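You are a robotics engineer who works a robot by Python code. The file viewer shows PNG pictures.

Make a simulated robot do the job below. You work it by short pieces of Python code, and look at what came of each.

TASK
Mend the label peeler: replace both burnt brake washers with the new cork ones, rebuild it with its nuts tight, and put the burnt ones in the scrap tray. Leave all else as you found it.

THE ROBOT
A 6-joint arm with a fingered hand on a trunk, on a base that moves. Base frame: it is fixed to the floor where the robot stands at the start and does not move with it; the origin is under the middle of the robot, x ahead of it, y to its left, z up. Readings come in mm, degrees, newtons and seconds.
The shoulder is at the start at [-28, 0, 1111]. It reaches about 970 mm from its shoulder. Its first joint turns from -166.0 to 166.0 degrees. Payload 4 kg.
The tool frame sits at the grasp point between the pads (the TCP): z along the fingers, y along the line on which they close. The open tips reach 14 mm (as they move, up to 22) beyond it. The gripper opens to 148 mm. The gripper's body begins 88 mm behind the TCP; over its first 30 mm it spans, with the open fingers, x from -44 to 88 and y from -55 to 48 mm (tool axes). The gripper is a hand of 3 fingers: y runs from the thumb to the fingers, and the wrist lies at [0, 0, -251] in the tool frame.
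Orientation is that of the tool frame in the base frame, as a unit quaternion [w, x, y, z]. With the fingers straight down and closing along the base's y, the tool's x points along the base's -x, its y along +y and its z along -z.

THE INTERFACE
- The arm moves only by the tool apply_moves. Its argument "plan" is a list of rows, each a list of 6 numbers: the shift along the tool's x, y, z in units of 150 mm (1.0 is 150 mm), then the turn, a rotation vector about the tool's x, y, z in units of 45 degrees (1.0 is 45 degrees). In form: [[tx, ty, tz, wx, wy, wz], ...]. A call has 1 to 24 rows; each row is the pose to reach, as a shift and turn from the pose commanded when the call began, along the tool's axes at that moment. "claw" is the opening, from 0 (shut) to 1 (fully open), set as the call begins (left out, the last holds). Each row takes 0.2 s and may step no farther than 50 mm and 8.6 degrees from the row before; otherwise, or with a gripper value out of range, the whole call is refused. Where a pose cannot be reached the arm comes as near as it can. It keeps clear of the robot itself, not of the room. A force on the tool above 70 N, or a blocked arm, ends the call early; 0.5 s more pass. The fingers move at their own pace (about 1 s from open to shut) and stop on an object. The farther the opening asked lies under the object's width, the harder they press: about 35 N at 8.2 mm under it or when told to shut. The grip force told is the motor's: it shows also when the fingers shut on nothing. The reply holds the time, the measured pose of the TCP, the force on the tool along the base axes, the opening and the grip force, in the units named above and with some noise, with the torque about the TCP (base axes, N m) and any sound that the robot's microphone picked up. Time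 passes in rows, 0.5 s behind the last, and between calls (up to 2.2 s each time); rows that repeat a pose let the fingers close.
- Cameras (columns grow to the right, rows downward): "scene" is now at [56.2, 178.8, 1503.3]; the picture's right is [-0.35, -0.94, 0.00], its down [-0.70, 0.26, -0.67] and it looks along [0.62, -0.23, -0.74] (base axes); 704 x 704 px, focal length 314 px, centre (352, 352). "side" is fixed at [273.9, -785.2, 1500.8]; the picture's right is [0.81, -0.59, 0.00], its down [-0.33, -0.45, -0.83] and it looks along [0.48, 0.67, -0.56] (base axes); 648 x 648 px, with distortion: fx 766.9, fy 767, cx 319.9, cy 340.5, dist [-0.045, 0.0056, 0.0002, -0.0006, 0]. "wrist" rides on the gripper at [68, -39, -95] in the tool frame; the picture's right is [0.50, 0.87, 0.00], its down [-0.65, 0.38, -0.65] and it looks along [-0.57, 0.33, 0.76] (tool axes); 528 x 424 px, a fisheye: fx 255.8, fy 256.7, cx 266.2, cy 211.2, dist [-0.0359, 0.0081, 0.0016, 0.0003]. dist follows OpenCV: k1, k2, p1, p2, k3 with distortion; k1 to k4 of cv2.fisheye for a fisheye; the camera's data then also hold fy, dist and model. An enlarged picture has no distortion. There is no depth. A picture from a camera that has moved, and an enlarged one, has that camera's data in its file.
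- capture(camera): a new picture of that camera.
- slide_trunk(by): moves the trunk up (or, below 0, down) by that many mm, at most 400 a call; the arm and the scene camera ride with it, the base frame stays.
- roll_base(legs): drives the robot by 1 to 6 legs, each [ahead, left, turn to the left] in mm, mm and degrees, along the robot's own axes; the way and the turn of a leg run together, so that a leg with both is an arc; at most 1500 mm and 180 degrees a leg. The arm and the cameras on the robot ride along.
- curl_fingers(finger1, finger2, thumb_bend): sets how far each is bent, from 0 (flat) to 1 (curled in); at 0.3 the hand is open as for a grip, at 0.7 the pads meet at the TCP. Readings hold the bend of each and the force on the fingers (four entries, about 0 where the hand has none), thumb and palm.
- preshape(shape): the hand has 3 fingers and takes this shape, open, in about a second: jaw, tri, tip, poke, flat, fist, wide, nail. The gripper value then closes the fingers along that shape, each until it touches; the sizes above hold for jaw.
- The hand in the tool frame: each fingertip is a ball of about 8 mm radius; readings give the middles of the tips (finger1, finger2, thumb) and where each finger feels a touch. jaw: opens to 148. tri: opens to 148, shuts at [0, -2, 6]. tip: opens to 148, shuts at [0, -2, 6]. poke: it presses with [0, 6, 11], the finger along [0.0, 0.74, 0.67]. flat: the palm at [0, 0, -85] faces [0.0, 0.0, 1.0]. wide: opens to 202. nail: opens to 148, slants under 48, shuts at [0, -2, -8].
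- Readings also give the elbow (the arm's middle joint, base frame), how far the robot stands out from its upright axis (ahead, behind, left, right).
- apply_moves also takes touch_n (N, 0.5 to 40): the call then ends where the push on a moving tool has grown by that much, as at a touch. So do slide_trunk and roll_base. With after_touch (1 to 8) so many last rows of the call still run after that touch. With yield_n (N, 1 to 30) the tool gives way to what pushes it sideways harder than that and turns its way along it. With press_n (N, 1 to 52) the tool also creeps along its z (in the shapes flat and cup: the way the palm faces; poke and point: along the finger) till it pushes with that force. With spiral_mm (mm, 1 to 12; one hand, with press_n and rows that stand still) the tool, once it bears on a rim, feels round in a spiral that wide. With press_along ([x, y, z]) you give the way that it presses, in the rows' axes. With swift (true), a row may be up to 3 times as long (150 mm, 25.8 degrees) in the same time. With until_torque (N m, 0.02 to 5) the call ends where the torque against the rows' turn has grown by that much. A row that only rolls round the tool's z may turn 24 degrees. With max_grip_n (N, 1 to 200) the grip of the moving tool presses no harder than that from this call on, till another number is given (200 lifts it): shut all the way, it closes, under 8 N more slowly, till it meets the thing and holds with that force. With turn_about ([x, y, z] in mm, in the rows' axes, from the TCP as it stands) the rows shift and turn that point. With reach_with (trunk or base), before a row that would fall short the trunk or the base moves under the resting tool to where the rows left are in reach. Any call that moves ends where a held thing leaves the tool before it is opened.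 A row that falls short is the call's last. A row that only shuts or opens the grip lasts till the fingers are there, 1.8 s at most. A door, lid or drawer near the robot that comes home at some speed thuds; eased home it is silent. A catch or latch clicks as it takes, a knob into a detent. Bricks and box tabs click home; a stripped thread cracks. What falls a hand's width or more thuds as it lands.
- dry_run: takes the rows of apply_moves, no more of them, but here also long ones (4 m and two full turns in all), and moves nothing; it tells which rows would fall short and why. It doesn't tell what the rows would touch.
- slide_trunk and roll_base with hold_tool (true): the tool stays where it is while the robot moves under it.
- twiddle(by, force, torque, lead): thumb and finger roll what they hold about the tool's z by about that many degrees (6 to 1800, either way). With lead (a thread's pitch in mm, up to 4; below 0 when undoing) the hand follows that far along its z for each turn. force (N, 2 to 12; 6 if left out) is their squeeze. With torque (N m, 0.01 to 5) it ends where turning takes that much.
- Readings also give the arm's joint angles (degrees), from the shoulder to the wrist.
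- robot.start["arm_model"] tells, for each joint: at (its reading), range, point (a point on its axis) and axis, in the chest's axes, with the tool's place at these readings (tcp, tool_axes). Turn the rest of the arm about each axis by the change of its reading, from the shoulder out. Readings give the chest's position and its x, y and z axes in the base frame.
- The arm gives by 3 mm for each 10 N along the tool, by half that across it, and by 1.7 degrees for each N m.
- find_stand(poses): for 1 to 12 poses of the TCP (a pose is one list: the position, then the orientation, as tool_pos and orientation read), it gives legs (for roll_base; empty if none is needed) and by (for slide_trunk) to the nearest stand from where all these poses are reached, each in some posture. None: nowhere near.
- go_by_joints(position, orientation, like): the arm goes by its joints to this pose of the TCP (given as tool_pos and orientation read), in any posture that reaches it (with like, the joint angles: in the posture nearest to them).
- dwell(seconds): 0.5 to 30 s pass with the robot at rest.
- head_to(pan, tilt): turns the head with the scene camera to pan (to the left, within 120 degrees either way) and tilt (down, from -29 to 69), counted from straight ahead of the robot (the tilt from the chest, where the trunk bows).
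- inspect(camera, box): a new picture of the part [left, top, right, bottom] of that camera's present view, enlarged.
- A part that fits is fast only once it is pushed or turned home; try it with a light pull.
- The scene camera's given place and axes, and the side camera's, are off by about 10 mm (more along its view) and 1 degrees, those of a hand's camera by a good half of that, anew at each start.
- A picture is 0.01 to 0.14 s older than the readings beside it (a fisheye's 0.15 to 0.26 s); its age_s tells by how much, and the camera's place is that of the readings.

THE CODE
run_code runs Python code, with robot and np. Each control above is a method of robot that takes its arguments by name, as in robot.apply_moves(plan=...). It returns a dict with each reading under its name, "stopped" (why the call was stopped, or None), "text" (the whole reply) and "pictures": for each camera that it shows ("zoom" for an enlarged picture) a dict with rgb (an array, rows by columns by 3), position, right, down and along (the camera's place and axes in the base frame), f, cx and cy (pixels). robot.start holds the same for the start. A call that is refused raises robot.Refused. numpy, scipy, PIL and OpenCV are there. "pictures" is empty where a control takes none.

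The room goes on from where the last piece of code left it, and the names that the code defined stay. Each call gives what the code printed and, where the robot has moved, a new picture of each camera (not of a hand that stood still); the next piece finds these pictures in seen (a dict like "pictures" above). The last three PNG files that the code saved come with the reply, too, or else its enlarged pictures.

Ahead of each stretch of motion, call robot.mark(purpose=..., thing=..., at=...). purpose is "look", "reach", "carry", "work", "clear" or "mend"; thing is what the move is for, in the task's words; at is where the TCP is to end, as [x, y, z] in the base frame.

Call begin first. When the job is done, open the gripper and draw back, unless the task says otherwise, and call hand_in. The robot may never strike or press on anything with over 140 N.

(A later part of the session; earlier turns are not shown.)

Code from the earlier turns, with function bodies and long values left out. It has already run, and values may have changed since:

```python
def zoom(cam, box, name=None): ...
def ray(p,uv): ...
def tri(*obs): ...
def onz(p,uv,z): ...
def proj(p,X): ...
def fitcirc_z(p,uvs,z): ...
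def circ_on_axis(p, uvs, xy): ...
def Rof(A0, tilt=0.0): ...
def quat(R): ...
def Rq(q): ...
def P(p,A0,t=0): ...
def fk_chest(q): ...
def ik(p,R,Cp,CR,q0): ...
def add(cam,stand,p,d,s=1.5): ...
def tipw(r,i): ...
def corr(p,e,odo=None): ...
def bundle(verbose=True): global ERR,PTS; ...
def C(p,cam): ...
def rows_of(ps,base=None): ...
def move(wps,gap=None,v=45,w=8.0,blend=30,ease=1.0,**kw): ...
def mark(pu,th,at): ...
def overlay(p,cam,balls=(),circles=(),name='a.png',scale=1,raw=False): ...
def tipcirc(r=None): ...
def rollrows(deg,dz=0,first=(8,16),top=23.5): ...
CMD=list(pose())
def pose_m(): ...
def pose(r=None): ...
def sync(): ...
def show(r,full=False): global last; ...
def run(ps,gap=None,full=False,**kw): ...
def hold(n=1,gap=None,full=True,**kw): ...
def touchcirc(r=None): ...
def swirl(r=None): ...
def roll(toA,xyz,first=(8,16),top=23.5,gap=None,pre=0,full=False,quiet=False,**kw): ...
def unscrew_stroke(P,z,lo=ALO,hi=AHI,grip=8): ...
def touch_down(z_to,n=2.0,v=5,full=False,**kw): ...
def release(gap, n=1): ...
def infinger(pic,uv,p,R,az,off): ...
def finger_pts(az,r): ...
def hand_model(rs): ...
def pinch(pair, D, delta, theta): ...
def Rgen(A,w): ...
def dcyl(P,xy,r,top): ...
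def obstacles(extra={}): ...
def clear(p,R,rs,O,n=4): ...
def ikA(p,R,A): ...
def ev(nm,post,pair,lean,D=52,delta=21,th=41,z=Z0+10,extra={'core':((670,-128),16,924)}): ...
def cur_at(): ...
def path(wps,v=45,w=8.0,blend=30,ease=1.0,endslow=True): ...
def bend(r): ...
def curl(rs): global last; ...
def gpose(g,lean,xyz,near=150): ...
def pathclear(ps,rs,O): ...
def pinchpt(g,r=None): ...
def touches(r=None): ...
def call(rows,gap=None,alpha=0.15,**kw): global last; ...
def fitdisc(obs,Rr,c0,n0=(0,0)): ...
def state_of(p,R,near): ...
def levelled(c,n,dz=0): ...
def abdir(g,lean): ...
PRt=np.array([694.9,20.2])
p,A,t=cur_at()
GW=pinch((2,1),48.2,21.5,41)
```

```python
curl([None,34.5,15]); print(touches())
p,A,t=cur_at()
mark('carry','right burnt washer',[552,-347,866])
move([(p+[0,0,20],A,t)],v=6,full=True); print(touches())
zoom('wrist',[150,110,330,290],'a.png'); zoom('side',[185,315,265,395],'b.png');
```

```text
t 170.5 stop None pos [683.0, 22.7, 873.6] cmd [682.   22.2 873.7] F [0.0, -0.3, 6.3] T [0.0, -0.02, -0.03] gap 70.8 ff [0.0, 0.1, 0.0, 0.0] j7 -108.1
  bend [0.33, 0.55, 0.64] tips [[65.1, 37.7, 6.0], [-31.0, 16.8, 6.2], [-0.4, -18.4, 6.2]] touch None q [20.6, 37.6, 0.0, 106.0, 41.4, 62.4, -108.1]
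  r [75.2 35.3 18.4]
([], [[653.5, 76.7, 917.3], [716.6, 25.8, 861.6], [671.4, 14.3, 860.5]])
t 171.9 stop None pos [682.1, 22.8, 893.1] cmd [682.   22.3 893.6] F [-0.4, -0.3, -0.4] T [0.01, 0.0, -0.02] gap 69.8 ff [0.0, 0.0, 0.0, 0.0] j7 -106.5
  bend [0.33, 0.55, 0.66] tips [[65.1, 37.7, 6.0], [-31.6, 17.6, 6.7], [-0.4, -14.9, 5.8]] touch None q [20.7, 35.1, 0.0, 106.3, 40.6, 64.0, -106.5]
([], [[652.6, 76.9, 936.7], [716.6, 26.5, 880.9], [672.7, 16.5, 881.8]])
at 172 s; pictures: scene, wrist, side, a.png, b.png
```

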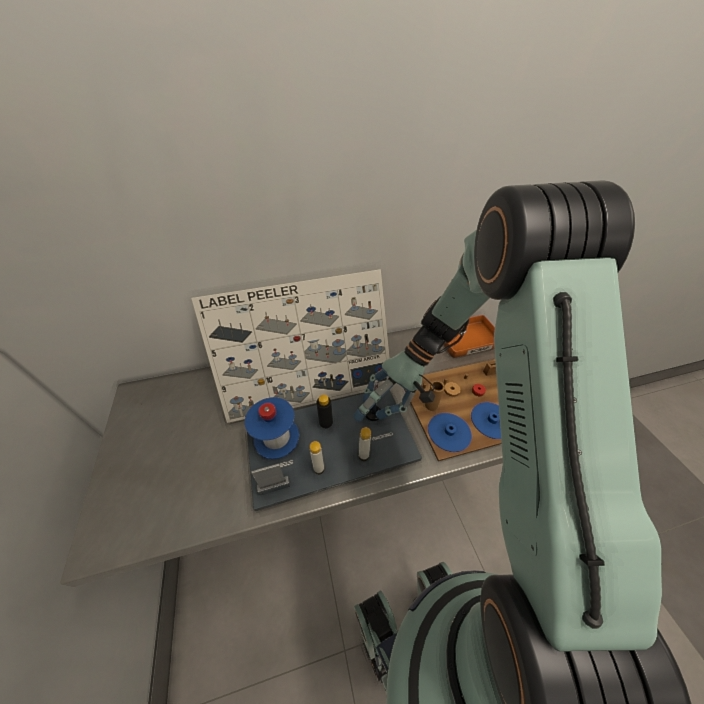

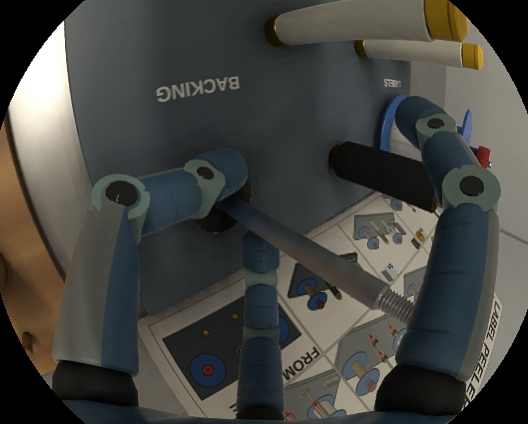

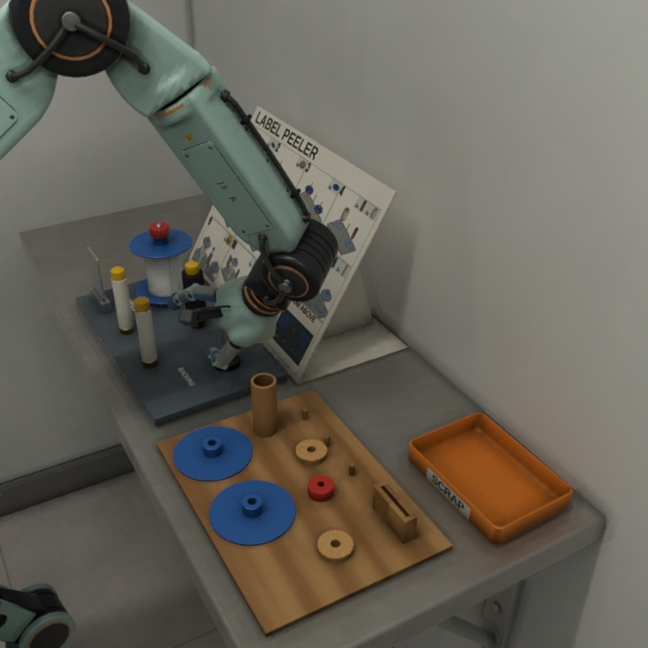

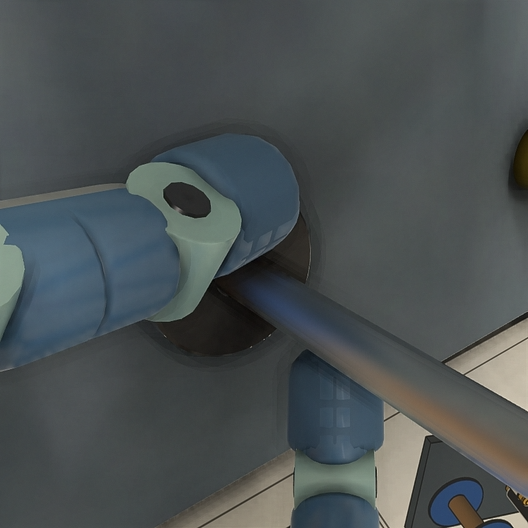

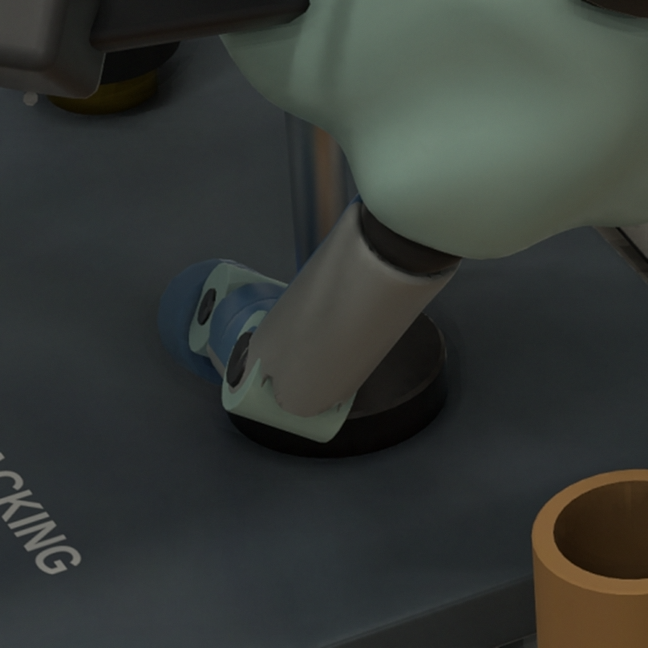

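```python
GW=pinch((2,1),44,19.5,41); print(GW['rA'],GW['rB'])
ab=abdir(GW,283)
mark('mend','right burnt washer',gpose(GW,283,[*PRt,861])[0])
move([gpose(GW,283,np.r_[PRt,868])],v=10,max_grip_n=10)
r=run(path([gpose(GW,283,np.r_[PRt,858])],v=2.5,ease=0),touch_n=3.5,full=True); print(pinchpt(GW),touches())
zoom('wrist',[190,140,290,260],'a.png')
curl([None,24,None]); print(touches())
r=robot.dwell(seconds=0.5); show(r,True); print(r['mean force'],touches())
zoom('wrist',[190,140,290,260],'b.png');
```

```text
15.021875854148256 34.521875854148256
t 173.0 stop None pos [684.8, 22.1, 880.1] cmd [683.5  21.8 879. ] F [0.0, 0.6, 0.3] T [0.01, 0.03, 0.0] gap 69.8 ff [0.0, 0.0, 0.1, 0.0] j7 -107.4
t 174.3 stop stopped in row 4: the force on the tool changed by as much as was asked; the commanded pose now lies on the row's line, as far along as the tool got pos [683.6, 22.9, 875.3] cmd [683.4  21.8 875.3] F [0.8, 0.8, 3.2] T [0.0, -0.04, 0.04] gap 70.3 ff [0.0, 1.7, 1.9, 0.1] j7 -107.7
  bend [0.33, 0.55, 0.66] tips [[65.1, 37.7, 6.0], [-30.7, 17.2, 5.2], [-0.4, -14.9, 5.8]] touch [None, [-29.4, 11.9, 9.4], [-4.7, -13.9, 9.7]] q [20.6, 37.4, 0.0, 105.8, 41.2, 62.7, -107.7]
[695.   20.2 864.4] ([None, [712.6, 25.4, 859.5], [677.6, 18.1, 859.5]], [[653.9, 76.9, 918.9], [717.4, 25.8, 864.5], [674.2, 16.6, 864.0]])
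t 175.1 stop None pos [683.5, 22.8, 875.6] cmd [683.4  21.8 875.3] F [-0.4, -1.1, 2.4] T [-0.03, -0.03, -0.05] gap 68.7 ff [0.1, 1.3, 2.3, 0.0] j7 -107.6
  bend [0.33, 0.55, 0.66] tips [[65.1, 37.7, 6.0], [-29.1, 19.5, 6.8], [0.2, -12.6, 5.9]] touch [None, [-29.5, 13.3, 10.7], [-4.6, -12.8, 10.3]] q [20.6, 37.3, 0.0, 105.8, 41.2, 62.7, -107.6]
  r [75.2 35.  12.6]
([None, [713.2, 27.0, 859.4], [678.0, 19.1, 859.9]], [[654.0, 76.9, 919.2], [717.2, 28.8, 865.3], [675.0, 18.3, 865.6]])
t 175.6 stop None pos [683.7, 23.1, 875.6] cmd [683.4  21.8 875.3] F [-0.6, -0.1, 1.7] T [-0.01, -0.04, -0.03] gap 68.6 ff [0.1, 1.3, 2.3, 0.1] j7 -107.6
  bend [0.33, 0.56, 0.66] tips [[65.1, 37.7, 6.0], [-29.0, 18.4, 6.6], [-0.3, -14.6, 4.7]] touch [None, [-29.9, 13.0, 11.9], [-5.0, -14.1, 10.4]] q [20.6, 37.3, 0.0, 105.8, 41.2, 62.7, -107.6]
[-0.5, -0.74, 2.21] ([None, [713.4, 27.7, 858.2], [677.7, 18.5, 859.0]], [[654.2, 77.2, 919.2], [716.6, 28.2, 865.0], [674.5, 16.3, 865.3]])
at 176 s; pictures: scene, wrist, side, a.png, b.png
```

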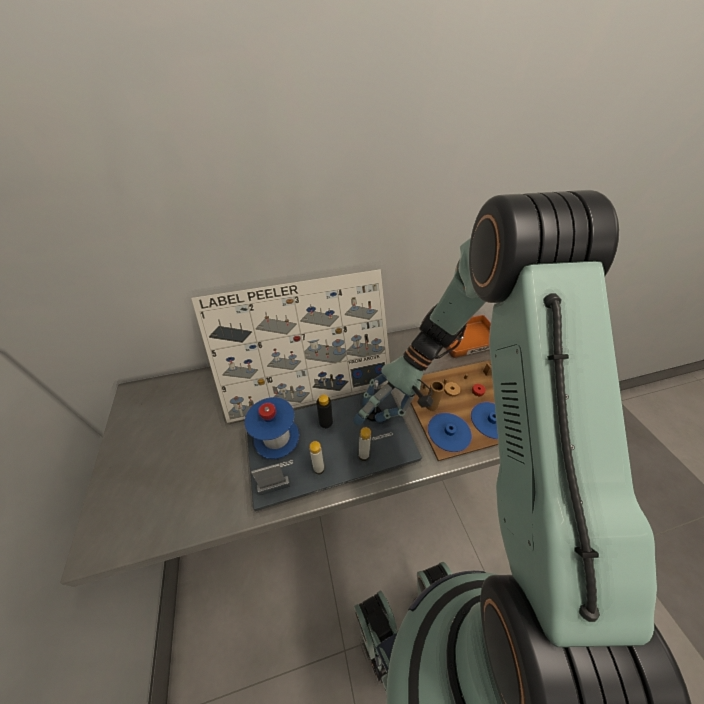

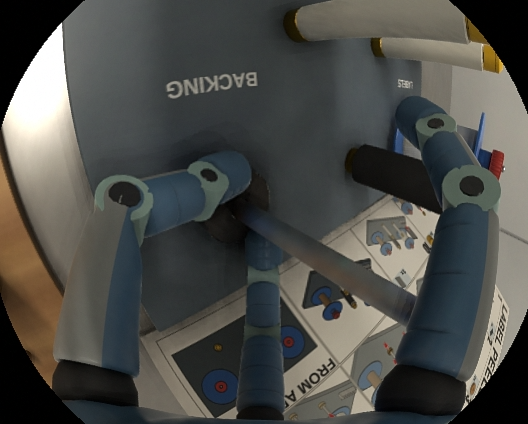

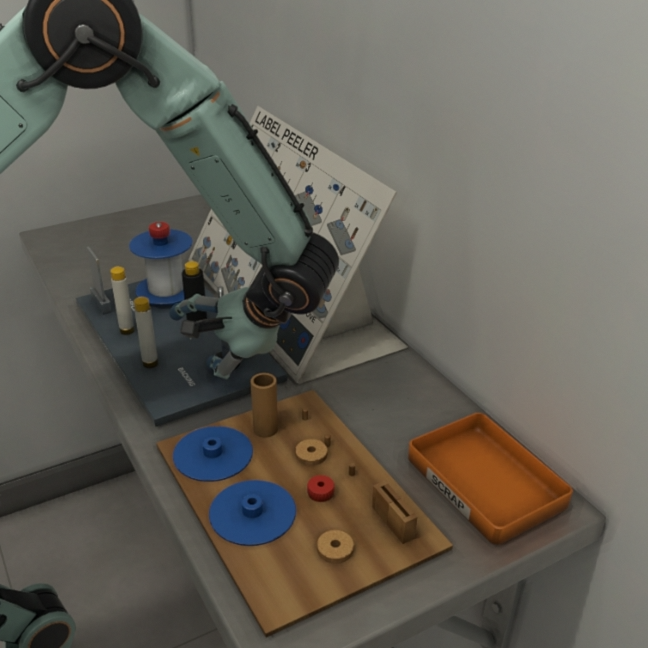

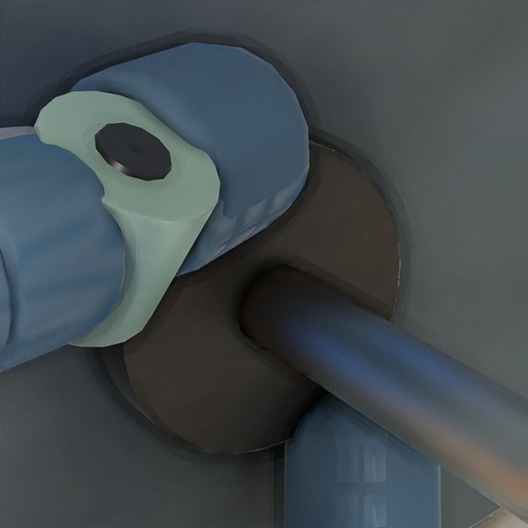

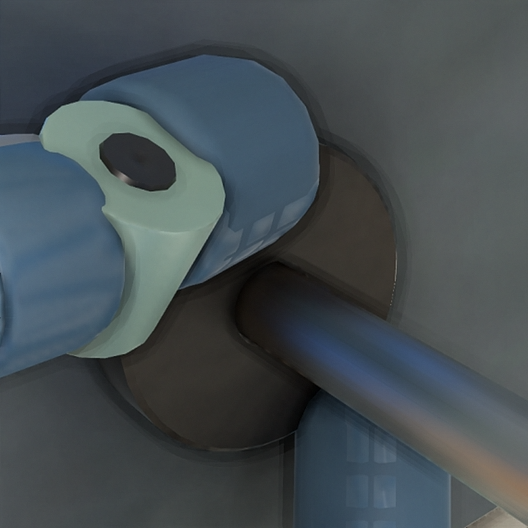

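```python
move([gpose(GW,283,np.r_[PRt,869]-3.5*ab)],v=8,max_grip_n=14)
curl([None,42.5,15])
r=run(path([gpose(GW,283,np.r_[PRt,858]-3.5*ab)],v=2.5,ease=0),touch_n=3.0,full=True); print(pinchpt(GW),touches())
zc=pinchpt(GW)[2]
move([gpose(GW,283,np.r_[PRt,zc-1.3]+0.5*ab)],v=3,full=True); print(touches())
zoom('wrist',[190,140,290,260],'a.png');
```

```text
t 176.8 stop stopped in row 3: the held thing left the tool; the commanded pose is now the measured one pos [681.8, 21.8, 878.2] cmd [681.8  21.8 878.2] F [0.7, 1.3, 0.2] T [0.01, -0.01, 0.0] gap 70.3 ff [0.0, 0.8, 0.0, 0.0] j7 -107.8
t 178.0 stop None pos [681.6, 21.7, 878.2] cmd [681.8  21.8 878.2] F [-0.1, -0.3, 0.3] T [0.0, 0.0, 0.01] gap 69.9 ff [0.1, 0.0, 0.0, 0.0] j7 -107.8
  bend [0.33, 0.51, 0.66] tips [[65.1, 37.7, 6.0], [-36.7, 22.1, 6.3], [0.2, -14.7, 6.8]] touch None q [20.9, 36.8, 0.0, 106.3, 41.1, 62.8, -107.8]
  r [75.2 42.8 14.7]
t 179.3 stop stopped in row 4: the force on the tool changed by as much as was asked; the commanded pose now lies on the row's line, as far along as the tool got pos [679.6, 19.5, 873.8] cmd [680.8  21.4 873.4] F [1.3, -0.4, 2.3] T [-0.03, -0.07, -0.05] gap 70.3 ff [0.1, 1.2, 0.0, 0.1] j7 -108.5
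  bend [0.33, 0.51, 0.66] tips [[65.1, 37.7, 6.0], [-37.7, 22.0, 5.5], [-0.4, -16.1, 6.4]] touch [None, [-40.3, 18.4, 15.7], None] q [21.0, 37.3, 0.0, 106.5, 41.3, 62.3, -108.5]
[692.5  19.8 862.6] ([None, [720.2, 26.2, 851.0], None], [[649.8, 73.5, 917.2], [721.7, 23.1, 861.6], [669.4, 12.7, 861.5]])
t 180.4 stop None pos [682.1, 21.7, 874.9] cmd [683.8  21.8 872.1] F [-4.2, -1.0, 4.2] T [0.01, -0.02, -0.04] gap 71.0 ff [0.1, 1.8, 0.8, 0.1] j7 -107.3
  bend [0.33, 0.51, 0.66] tips [[65.1, 37.7, 6.0], [-36.3, 22.3, 6.5], [0.1, -16.7, 6.9]] touch [None, [-39.3, 18.7, 16.0], [-5.5, -18.0, 16.1]] q [20.6, 37.5, 0.0, 105.8, 40.8, 62.4, -107.3]
([None, [721.8, 29.0, 852.1], [673.2, 17.8, 852.1]], [[652.8, 76.1, 918.3], [723.0, 26.5, 862.3], [670.9, 15.0, 862.4]])
at 180 s; pictures: scene, wrist, side, a.png
```

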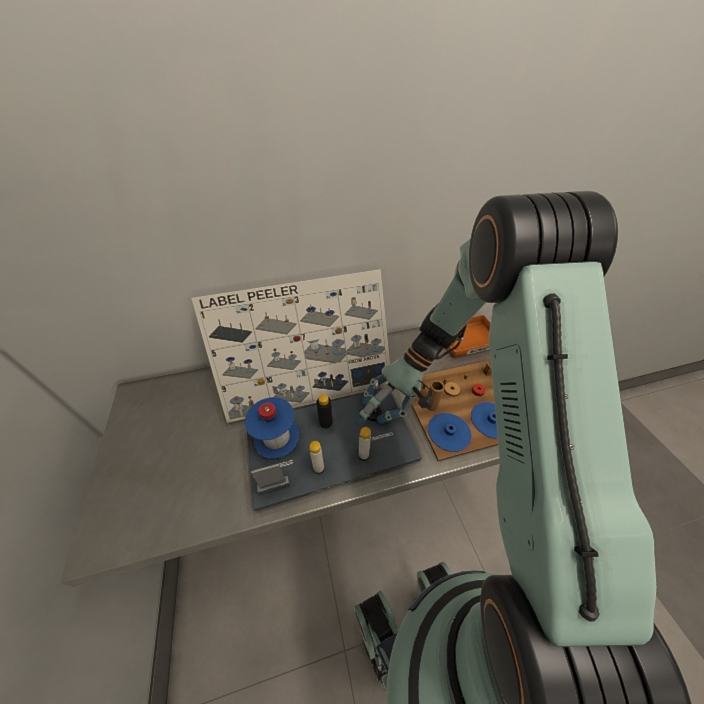

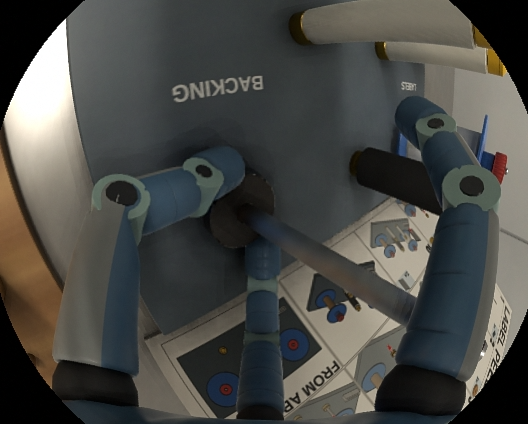

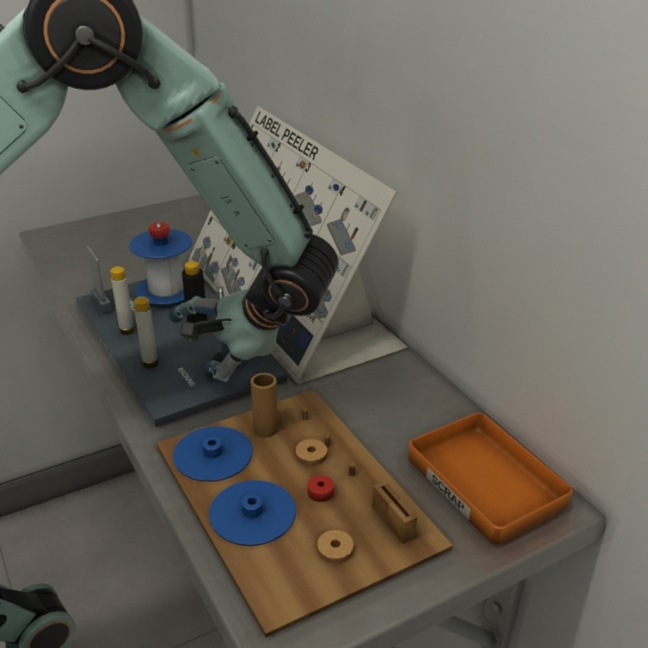

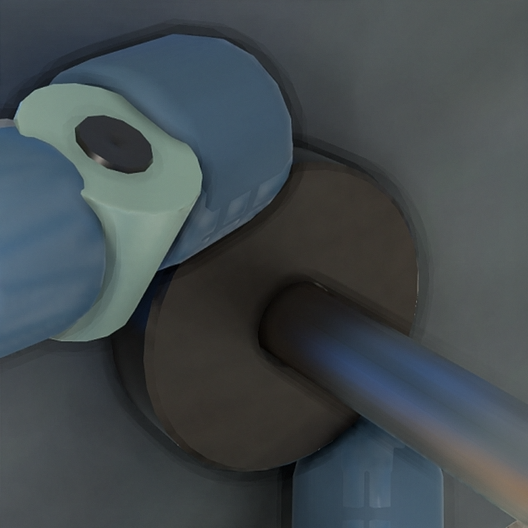

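```python
move([gpose(GW,283,np.r_[PRt,zc-0.8]+4.0*ab)],v=3,full=True); print(touches())
zoom('wrist',[190,140,290,260],'a.png')
curl([None,23,None]); print(touches())
zoom('wrist',[190,140,290,260],'b.png');
```

```text
t 181.2 stop stopped in row 2: the held thing left the tool; the commanded pose is now the measured one pos [682.4, 20.8, 874.0] cmd [682.4  20.8 874. ] F [-2.6, 0.8, 5.2] T [0.0, -0.08, 0.0] gap 69.9 ff [0.0, 3.7, 0.0, 0.0] j7 -107.6
  bend [0.33, 0.51, 0.66] tips [[65.1, 37.7, 6.0], [-37.9, 19.9, 4.4], [0.4, -15.5, 6.0]] touch [None, [-41.1, 15.9, 13.5], None] q [20.7, 37.4, 0.0, 106.0, 40.9, 62.3, -107.6]
([None, [722.3, 24.0, 851.1], None], [[652.8, 75.1, 917.3], [723.5, 22.2, 861.3], [671.9, 14.4, 862.8]])
t 182.3 stop None pos [682.0, 19.9, 874.7] cmd [682.4  20.8 874. ] F [-0.1, -0.6, 2.6] T [-0.02, -0.03, -0.03] gap 70.4 ff [0.0, 0.2, 0.0, 0.0] j7 -107.4
  bend [0.33, 0.53, 0.66] tips [[65.1, 37.7, 6.0], [-33.4, 20.3, 7.4], [0.3, -15.4, 6.7]] touch None q [20.7, 37.4, 0.0, 105.9, 40.9, 62.3, -107.4]
  r [75.2 39.1 15.4]
([], [[652.7, 74.3, 918.0], [719.3, 25.1, 862.0], [671.5, 14.0, 863.0]])
at 182 s; pictures: scene, wrist, side, a.png, b.png
```

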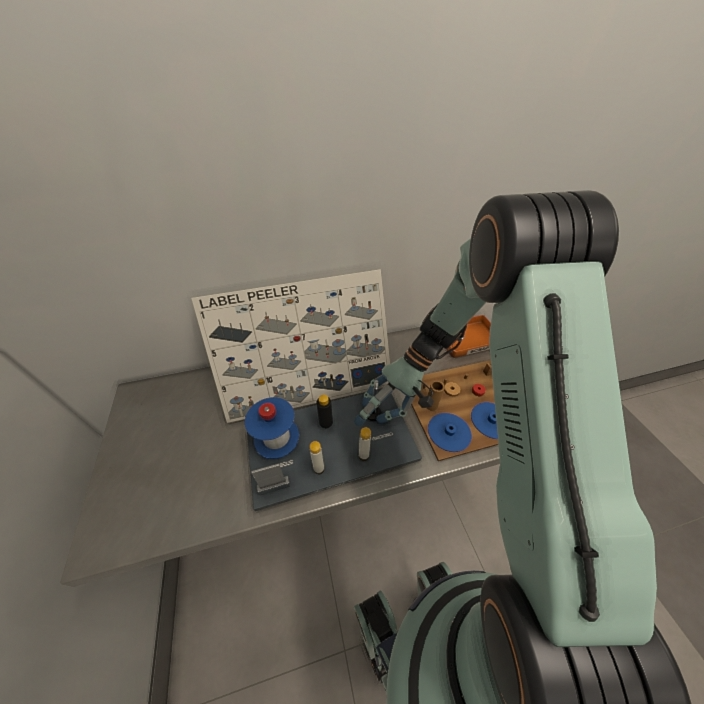

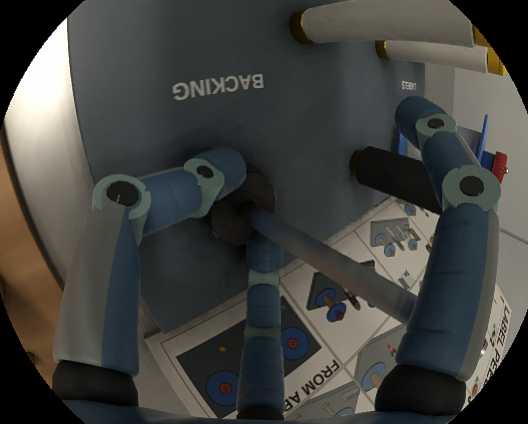

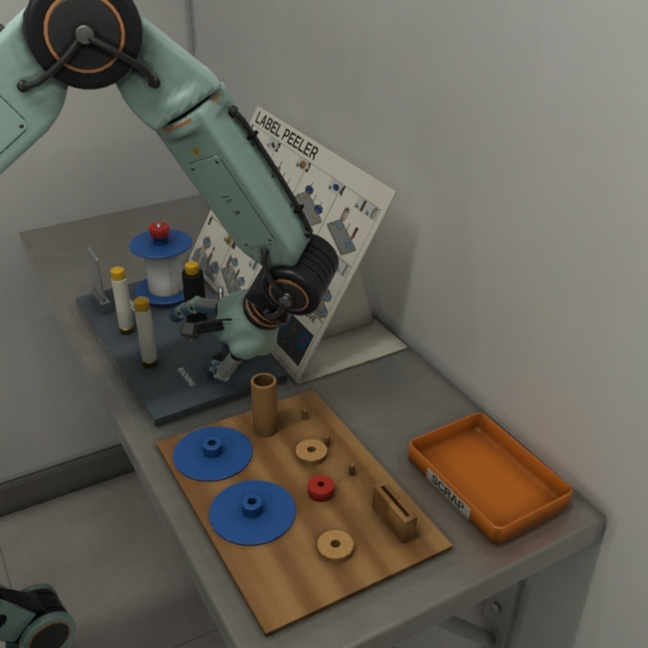

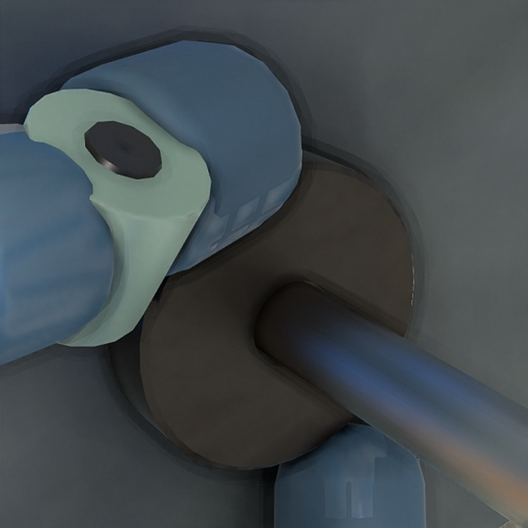

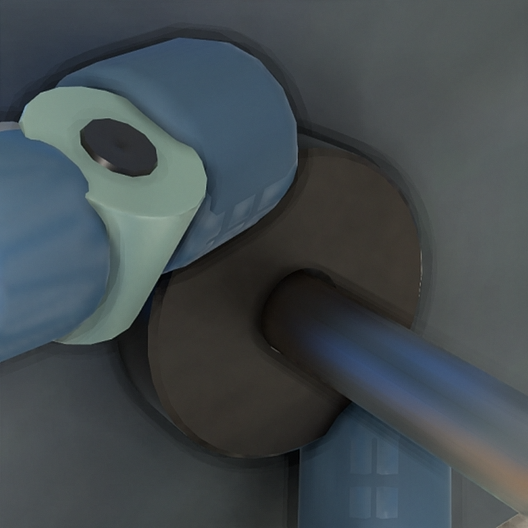

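```python
p,A,t=cur_at()
move([(p+3.6*ab+[0,0.5,-0.3],A,t)],v=3,full=True); print(touches())
zoom('wrist',[190,140,290,260],'a.png')
curl([None,23,None]); print(touches())
zoom('wrist',[190,140,290,260],'b.png');
```

```text
t 183.4 stop None pos [684.0, 20.8, 873.3] cmd [685.9  22.1 873.7] F [-2.1, -2.7, 3.8] T [-0.06, 0.02, -0.05] gap 71.0 ff [0.0, 0.7, 0.2, 0.1] j7 -107.0
  bend [0.33, 0.53, 0.66] tips [[65.1, 37.7, 6.0], [-31.8, 20.0, 9.0], [0.2, -16.7, 7.3]] touch [None, [-33.9, 16.7, 18.1], None] q [20.5, 37.6, 0.0, 105.4, 40.8, 62.5, -107.0]
([None, [718.0, 30.2, 850.6], None], [[654.7, 75.2, 916.7], [719.6, 27.4, 860.0], [672.7, 14.4, 860.5]])
t 184.6 stop None pos [685.5, 22.2, 873.2] cmd [685.9  22.1 873.7] F [-0.3, -0.7, 2.1] T [0.0, -0.02, 0.0] gap 70.0 ff [0.0, 4.2, 4.6, 0.1] j7 -107.0
  bend [0.33, 0.56, 0.65] tips [[65.1, 37.7, 6.0], [-28.0, 18.4, 9.3], [0.3, -16.3, 5.0]] touch [None, [-25.3, 14.1, 9.1], [-3.3, -15.8, 8.2]] q [20.4, 37.8, 0.0, 105.2, 40.8, 62.5, -107.0]
  r [75.2 33.5 16.3]
([None, [712.5, 27.5, 860.3], [677.4, 15.6, 858.4]], [[656.2, 76.6, 916.6], [717.2, 29.4, 860.8], [674.7, 14.6, 862.4]])
at 185 s; pictures: scene, wrist, side, a.png, b.png
```

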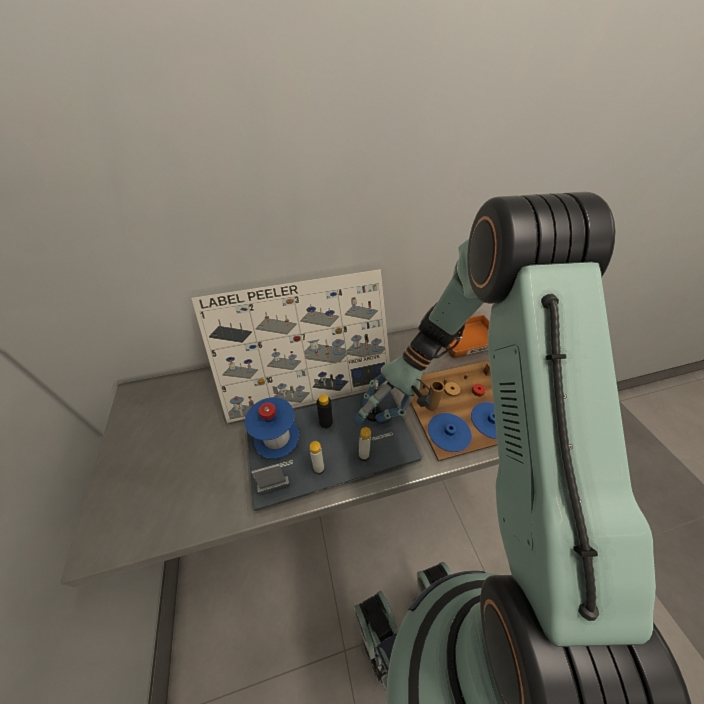

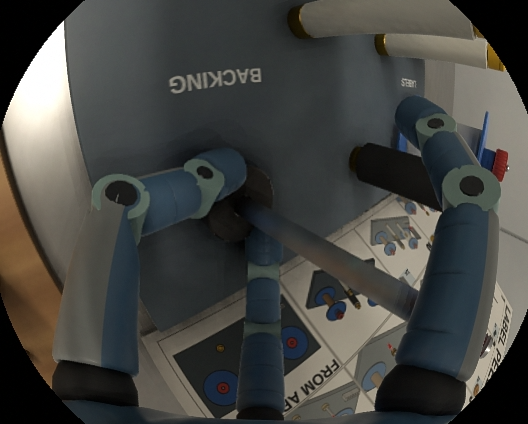

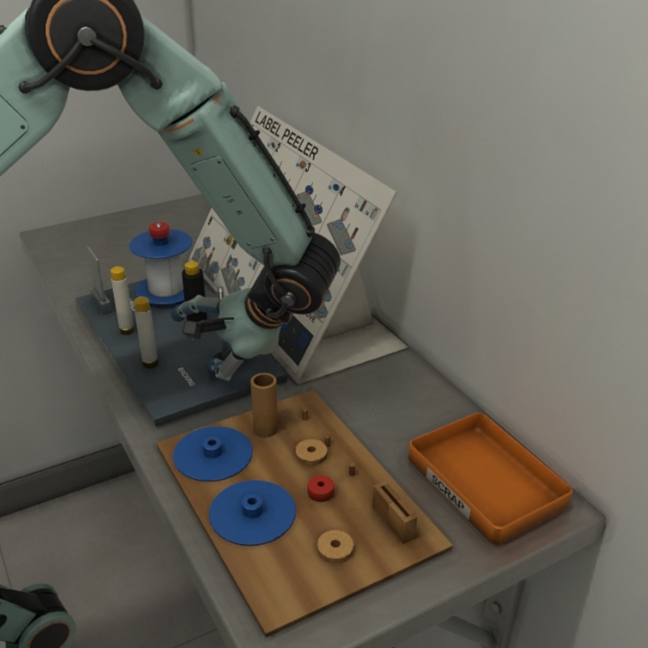

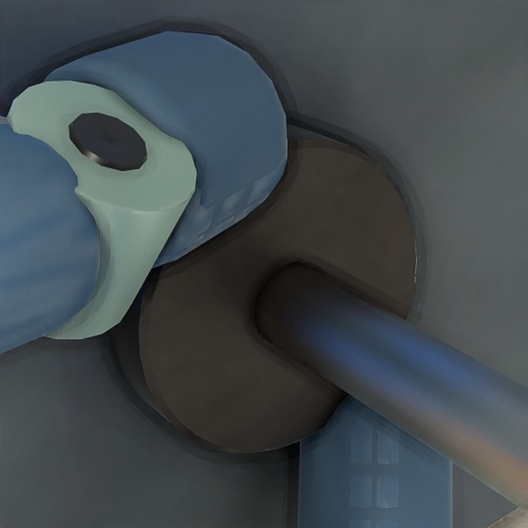

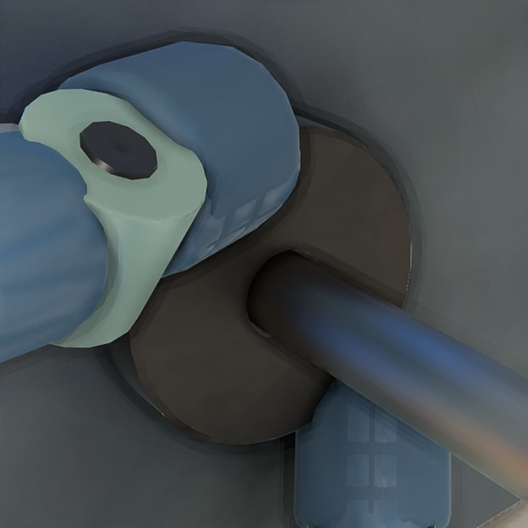

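```python
mark('carry','right burnt washer',[552,-347,866])
p,A,t=cur_at()
move([(p+[0,0,20],A,t)],v=6,full=True); print(touches())
zoom('wrist',[150,110,330,290],'a.png'); zoom('side',[185,315,265,395],'b.png');
```

```text
t 186.0 stop None pos [684.4, 21.4, 891.7] cmd [685.7  22.  893.4] F [1.1, -0.1, 0.1] T [0.0, -0.02, 0.02] gap 70.0 ff [0.0, 3.5, 3.6, 0.0] j7 -105.7
  bend [0.33, 0.56, 0.65] tips [[65.1, 37.7, 6.0], [-28.0, 18.4, 9.3], [0.3, -16.3, 5.0]] touch [None, [-26.8, 13.1, 10.8], [-5.6, -17.0, 14.1]] q [20.5, 35.3, 0.0, 105.7, 40.2, 64.0, -105.7]
([None, [711.7, 26.5, 876.4], [676.5, 16.8, 870.8]], [[655.1, 75.8, 935.1], [716.1, 28.6, 879.3], [673.6, 13.8, 880.9]])
at 186 s; pictures: scene, wrist, side, a.png, b.png
```

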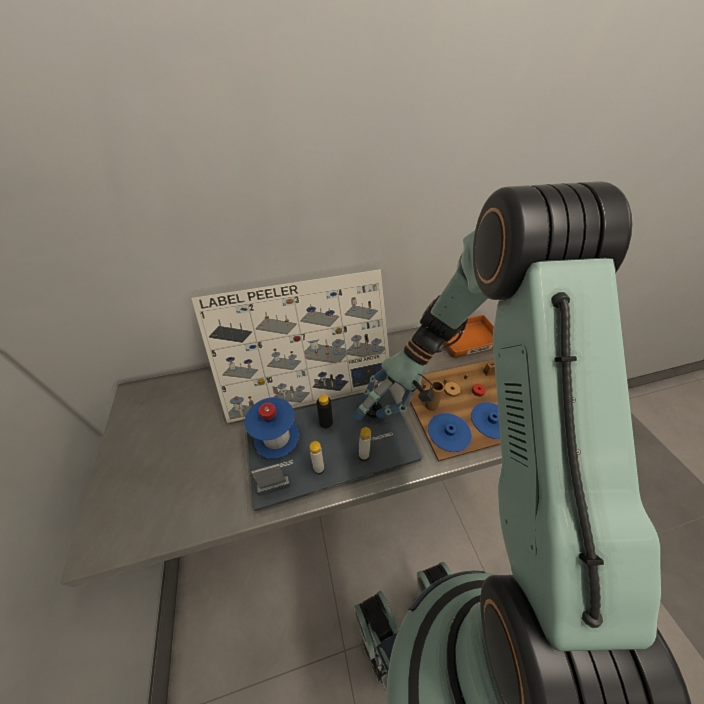

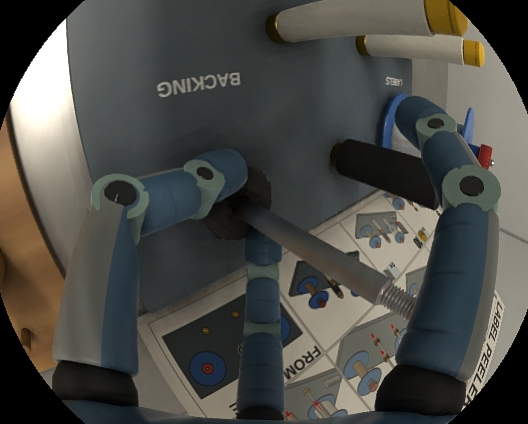

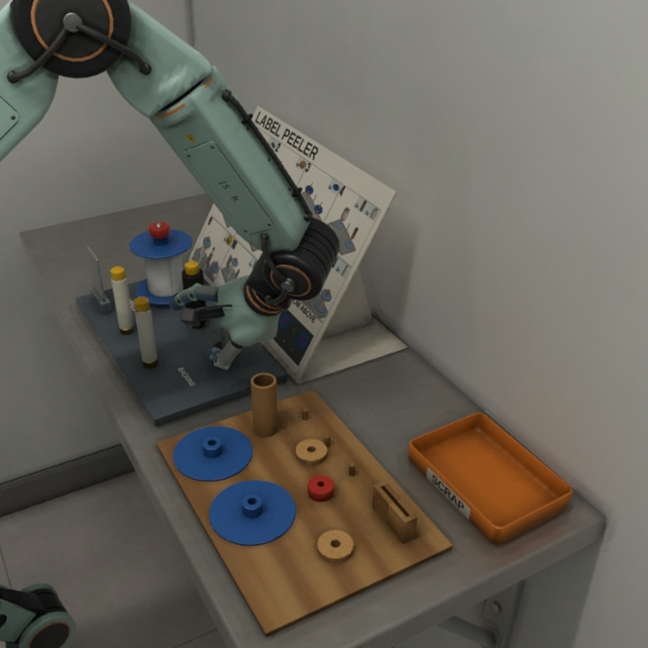

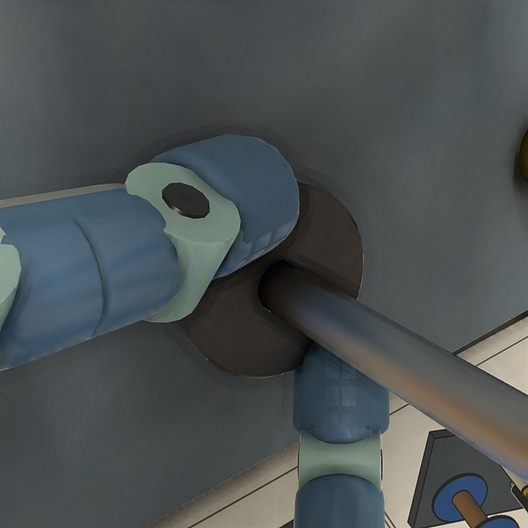

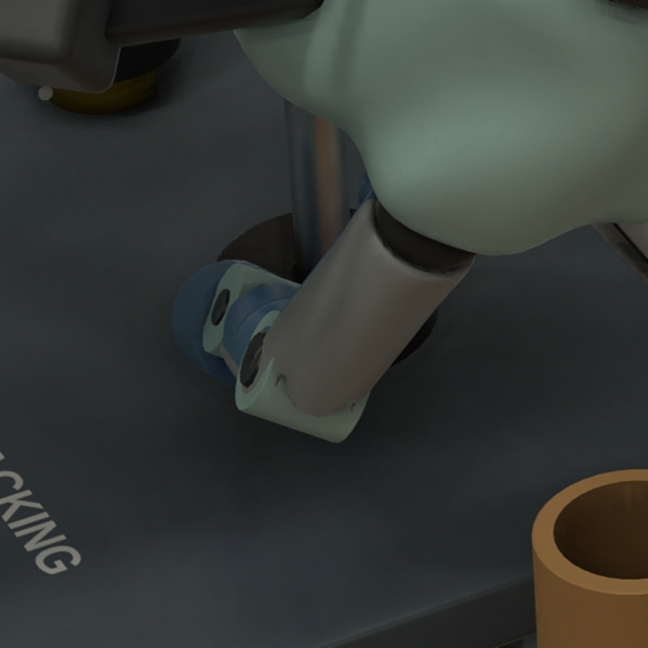

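```python
p,A,t=cur_at()
move([(p+[0.5,0,94],A,t)],v=16,full=True); print(touches())
zoom('wrist',[150,110,330,290],'a.png'); zoom('scene',[340,350,420,430],'b.png');
```

```text
t 188.0 stop stopped in row 8: the held thing left the tool; the commanded pose is now the measured one pos [689.2, 23.1, 972.7] cmd [689.2  23.1 972.7] F [-0.1, -0.8, 0.8] T [0.0, 0.02, 0.02] gap 70.0 ff [0.0, 0.0, 0.0, 0.0] j7 -99.3
  bend [0.33, 0.6, 0.66] tips [[65.1, 37.7, 6.0], [-22.4, 12.1, 7.0], [0.5, -16.4, 6.0]] touch None q [20.8, 26.5, 0.0, 104.8, 37.5, 71.8, -99.3]
([], [[659.9, 77.5, 1016.0], [713.0, 26.8, 962.0], [678.1, 16.2, 961.2]])
at 188 s; pictures: scene, wrist, side, a.png, b.png
```

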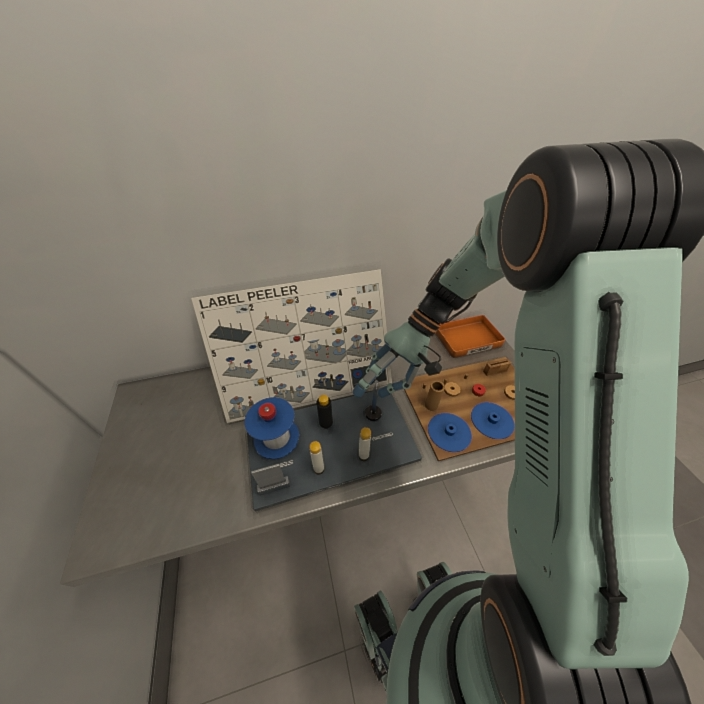

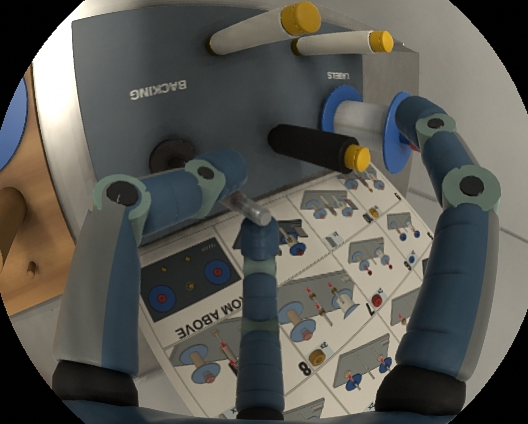

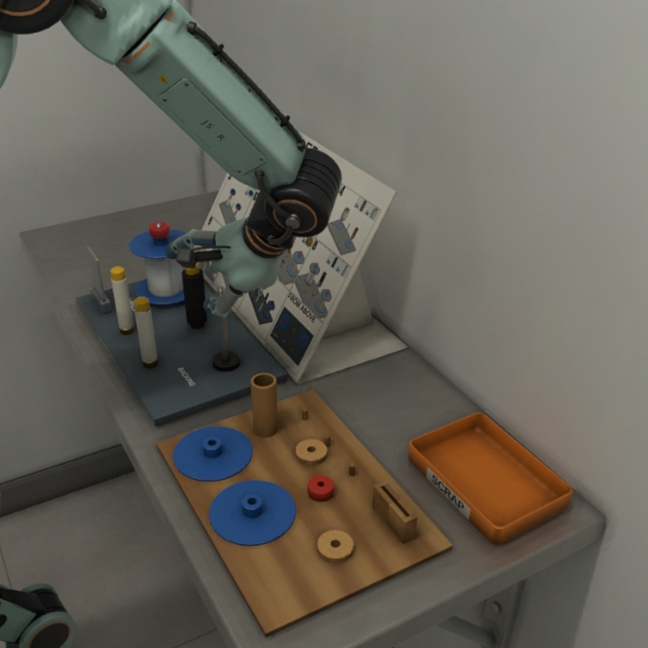

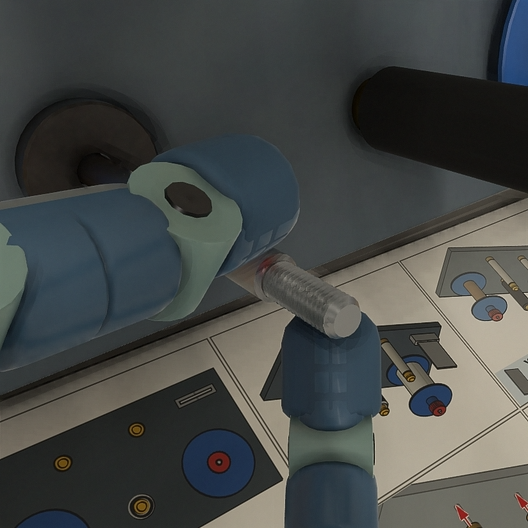

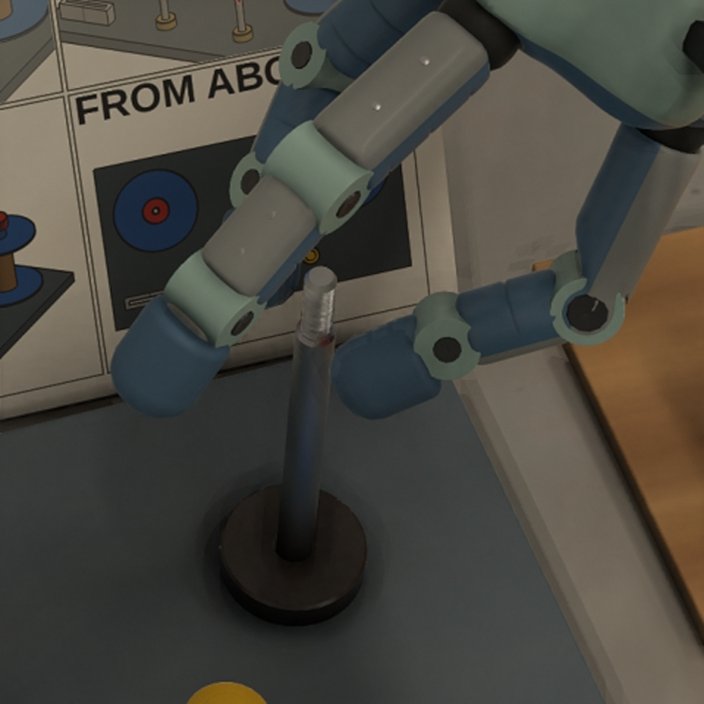

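```python
CMD[0]=np.array([687.5,22.5,972.7])
GW=pinch((2,1),40.5,19,41); print(GW['rA'],GW['rB']); ab=abdir(GW,283)
nl=np.array([np.cos(np.radians(283)),np.sin(np.radians(283)),0])
mark('mend','right burnt washer',gpose(GW,283,[*PRt,866])[0])
curl([None,39,19.5])
cW=np.r_[PRt,0]+1.5*nl
move([gpose(GW,283,cW+[0,0,875])],v=28,max_grip_n=14)
move([gpose(GW,283,cW+[0,0,866.2])],v=4,full=True); print(pinchpt(GW),touches())
zoom('wrist',[190,140,290,260],'a.png')
curl([None,24,10]); print(touches())
zoom('wrist',[190,140,290,260],'b.png');
```

```text
13.23030282830976 32.23030282830976
t 189.1 stop None pos [688.9, 23.3, 972.7] cmd [687.5  22.5 972.7] F [-0.2, -0.1, 0.5] T [0.04, -0.03, -0.01] gap 73.4 ff [0.1, 0.0, 0.0, 0.0] j7 -99.3
  bend [0.33, 0.53, 0.63] tips [[65.1, 37.7, 6.0], [-34.4, 18.9, 5.2], [0.3, -20.5, 5.9]] touch None q [20.8, 26.5, 0.0, 104.8, 37.5, 71.8, -99.3]
  r [75.2 39.3 20.5]
t 190.6 stop None pos [685.5, 19.5, 885.5] cmd [684.3  19.5 885.2] F [0.2, -0.1, 0.1] T [0.02, -0.02, 0.02] gap 73.4 ff [0.1, 0.1, 0.1, 0.0] j7 -107.4
t 191.7 stop None pos [684.7, 18.9, 876.1] cmd [684.2  19.4 876.3] F [0.4, -0.1, -0.1] T [-0.01, -0.01, -0.01] gap 73.4 ff [0.1, 0.0, 0.2, 0.1] j7 -108.0
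  bend [0.33, 0.53, 0.63] tips [[65.1, 37.7, 6.0], [-34.6, 19.5, 5.6], [0.3, -20.5, 5.9]] touch None q [20.8, 37.5, 0.0, 105.3, 40.8, 63.2, -108.0]
[695.3  18.6 866.2] ([], [[654.4, 72.6, 919.7], [722.8, 22.5, 864.1], [671.5, 9.1, 862.6]])
t 192.9 stop None pos [682.9, 18.1, 877.7] cmd [684.2  19.4 876.3] F [-1.8, -1.5, 2.7] T [0.01, -0.06, -0.05] gap 66.9 ff [0.0, 4.8, 6.8, 0.0] j7 -108.1
  bend [0.33, 0.55, 0.68] tips [[65.1, 37.7, 6.0], [-28.3, 19.0, 7.9], [0.1, -11.0, 5.0]] touch [None, [-30.5, 14.0, 14.9], [-5.7, -11.7, 13.9]] q [21.0, 37.4, 0.0, 105.4, 40.7, 63.1, -108.1]
  r [75.2 34.1 11. ]
([None, [713.2, 25.4, 858.3], [678.5, 17.0, 859.2]], [[652.7, 71.8, 921.2], [715.4, 25.1, 866.9], [675.6, 14.0, 869.0]])
at 193 s; pictures: scene, wrist, side, a.png, b.png
```

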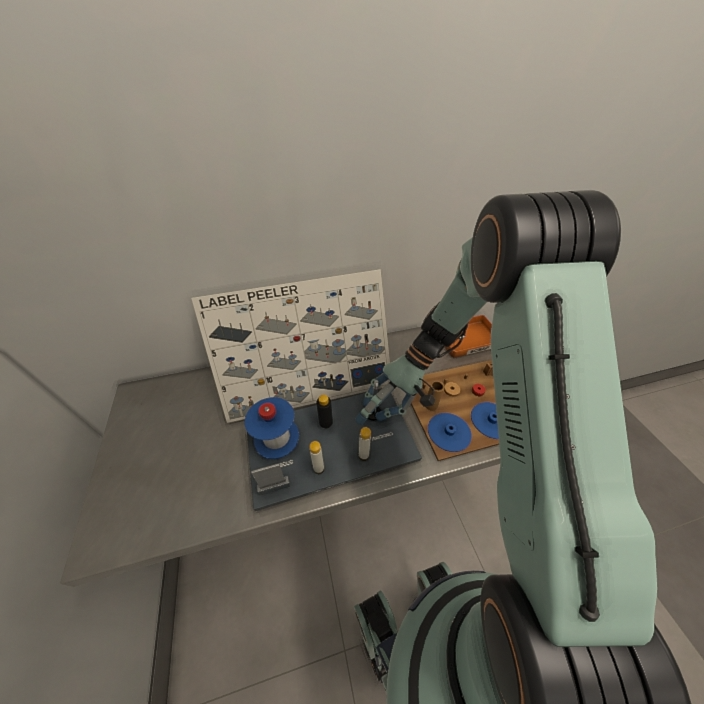

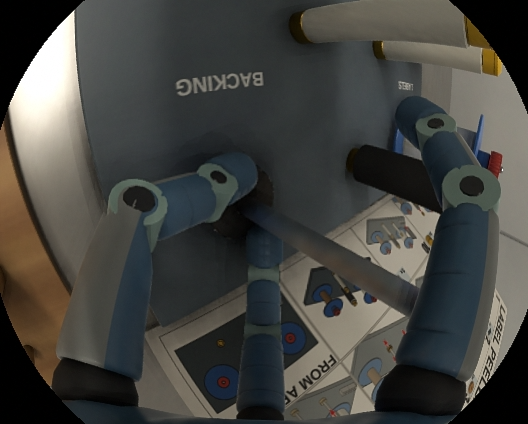

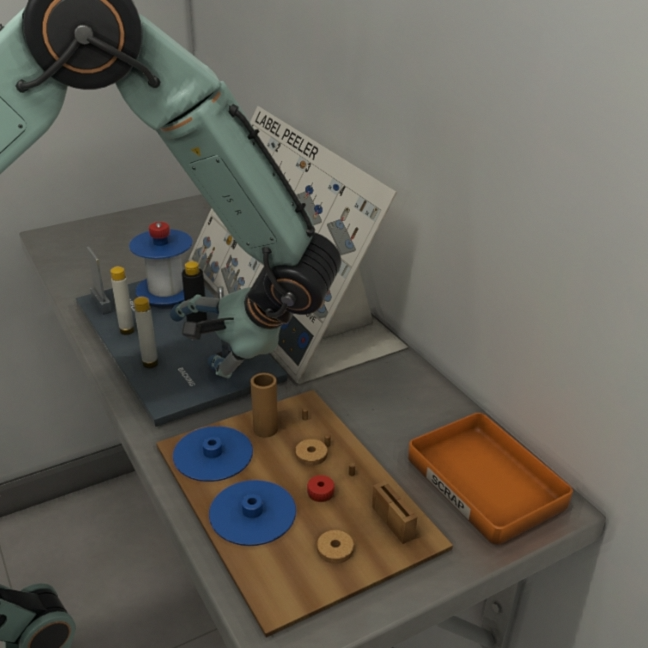

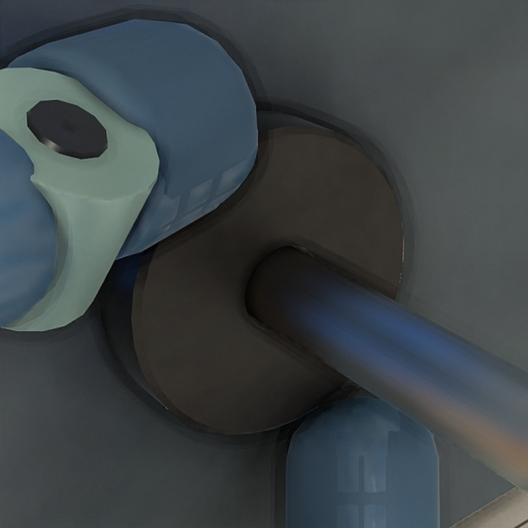

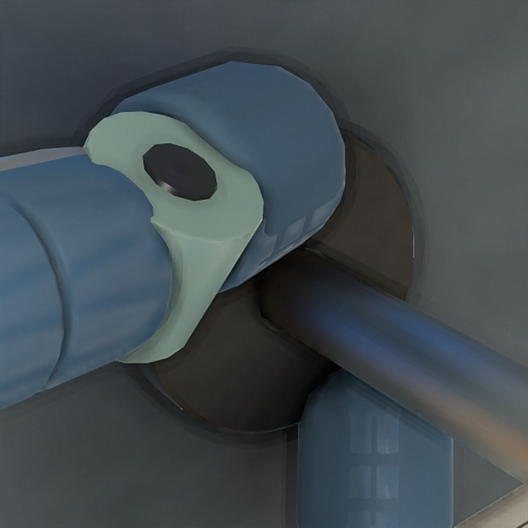

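```python
mark('carry','right burnt washer',[552,-347,866])
p,A,t=cur_at()
move([(p+[-0.7,0,30],A,t)],v=7,full=True); print(touches())
zoom('wrist',[190,140,290,260],'a.png'); zoom('scene',[345,370,405,430],'b.png');
```

```text
t 194.5 stop None pos [683.2, 19.7, 906.8] cmd [683.5  19.5 906.4] F [1.0, 0.8, 0.1] T [-0.02, -0.07, -0.01] gap 67.5 ff [0.1, 2.5, 0.9, 0.1] j7 -106.0
  bend [0.33, 0.56, 0.68] tips [[65.1, 37.7, 6.0], [-29.8, 17.3, 7.8], [0.2, -11.2, 6.0]] touch [None, [-31.5, 12.6, 16.9], [-5.2, -12.3, 14.6]] q [21.1, 33.7, 0.0, 106.0, 39.7, 65.5, -106.0]
([None, [713.1, 27.0, 884.7], [677.9, 18.8, 887.8]], [[652.9, 73.4, 950.4], [715.9, 25.0, 894.5], [675.5, 16.1, 897.3]])
at 194 s; pictures: scene, wrist, side, a.png, b.png
```

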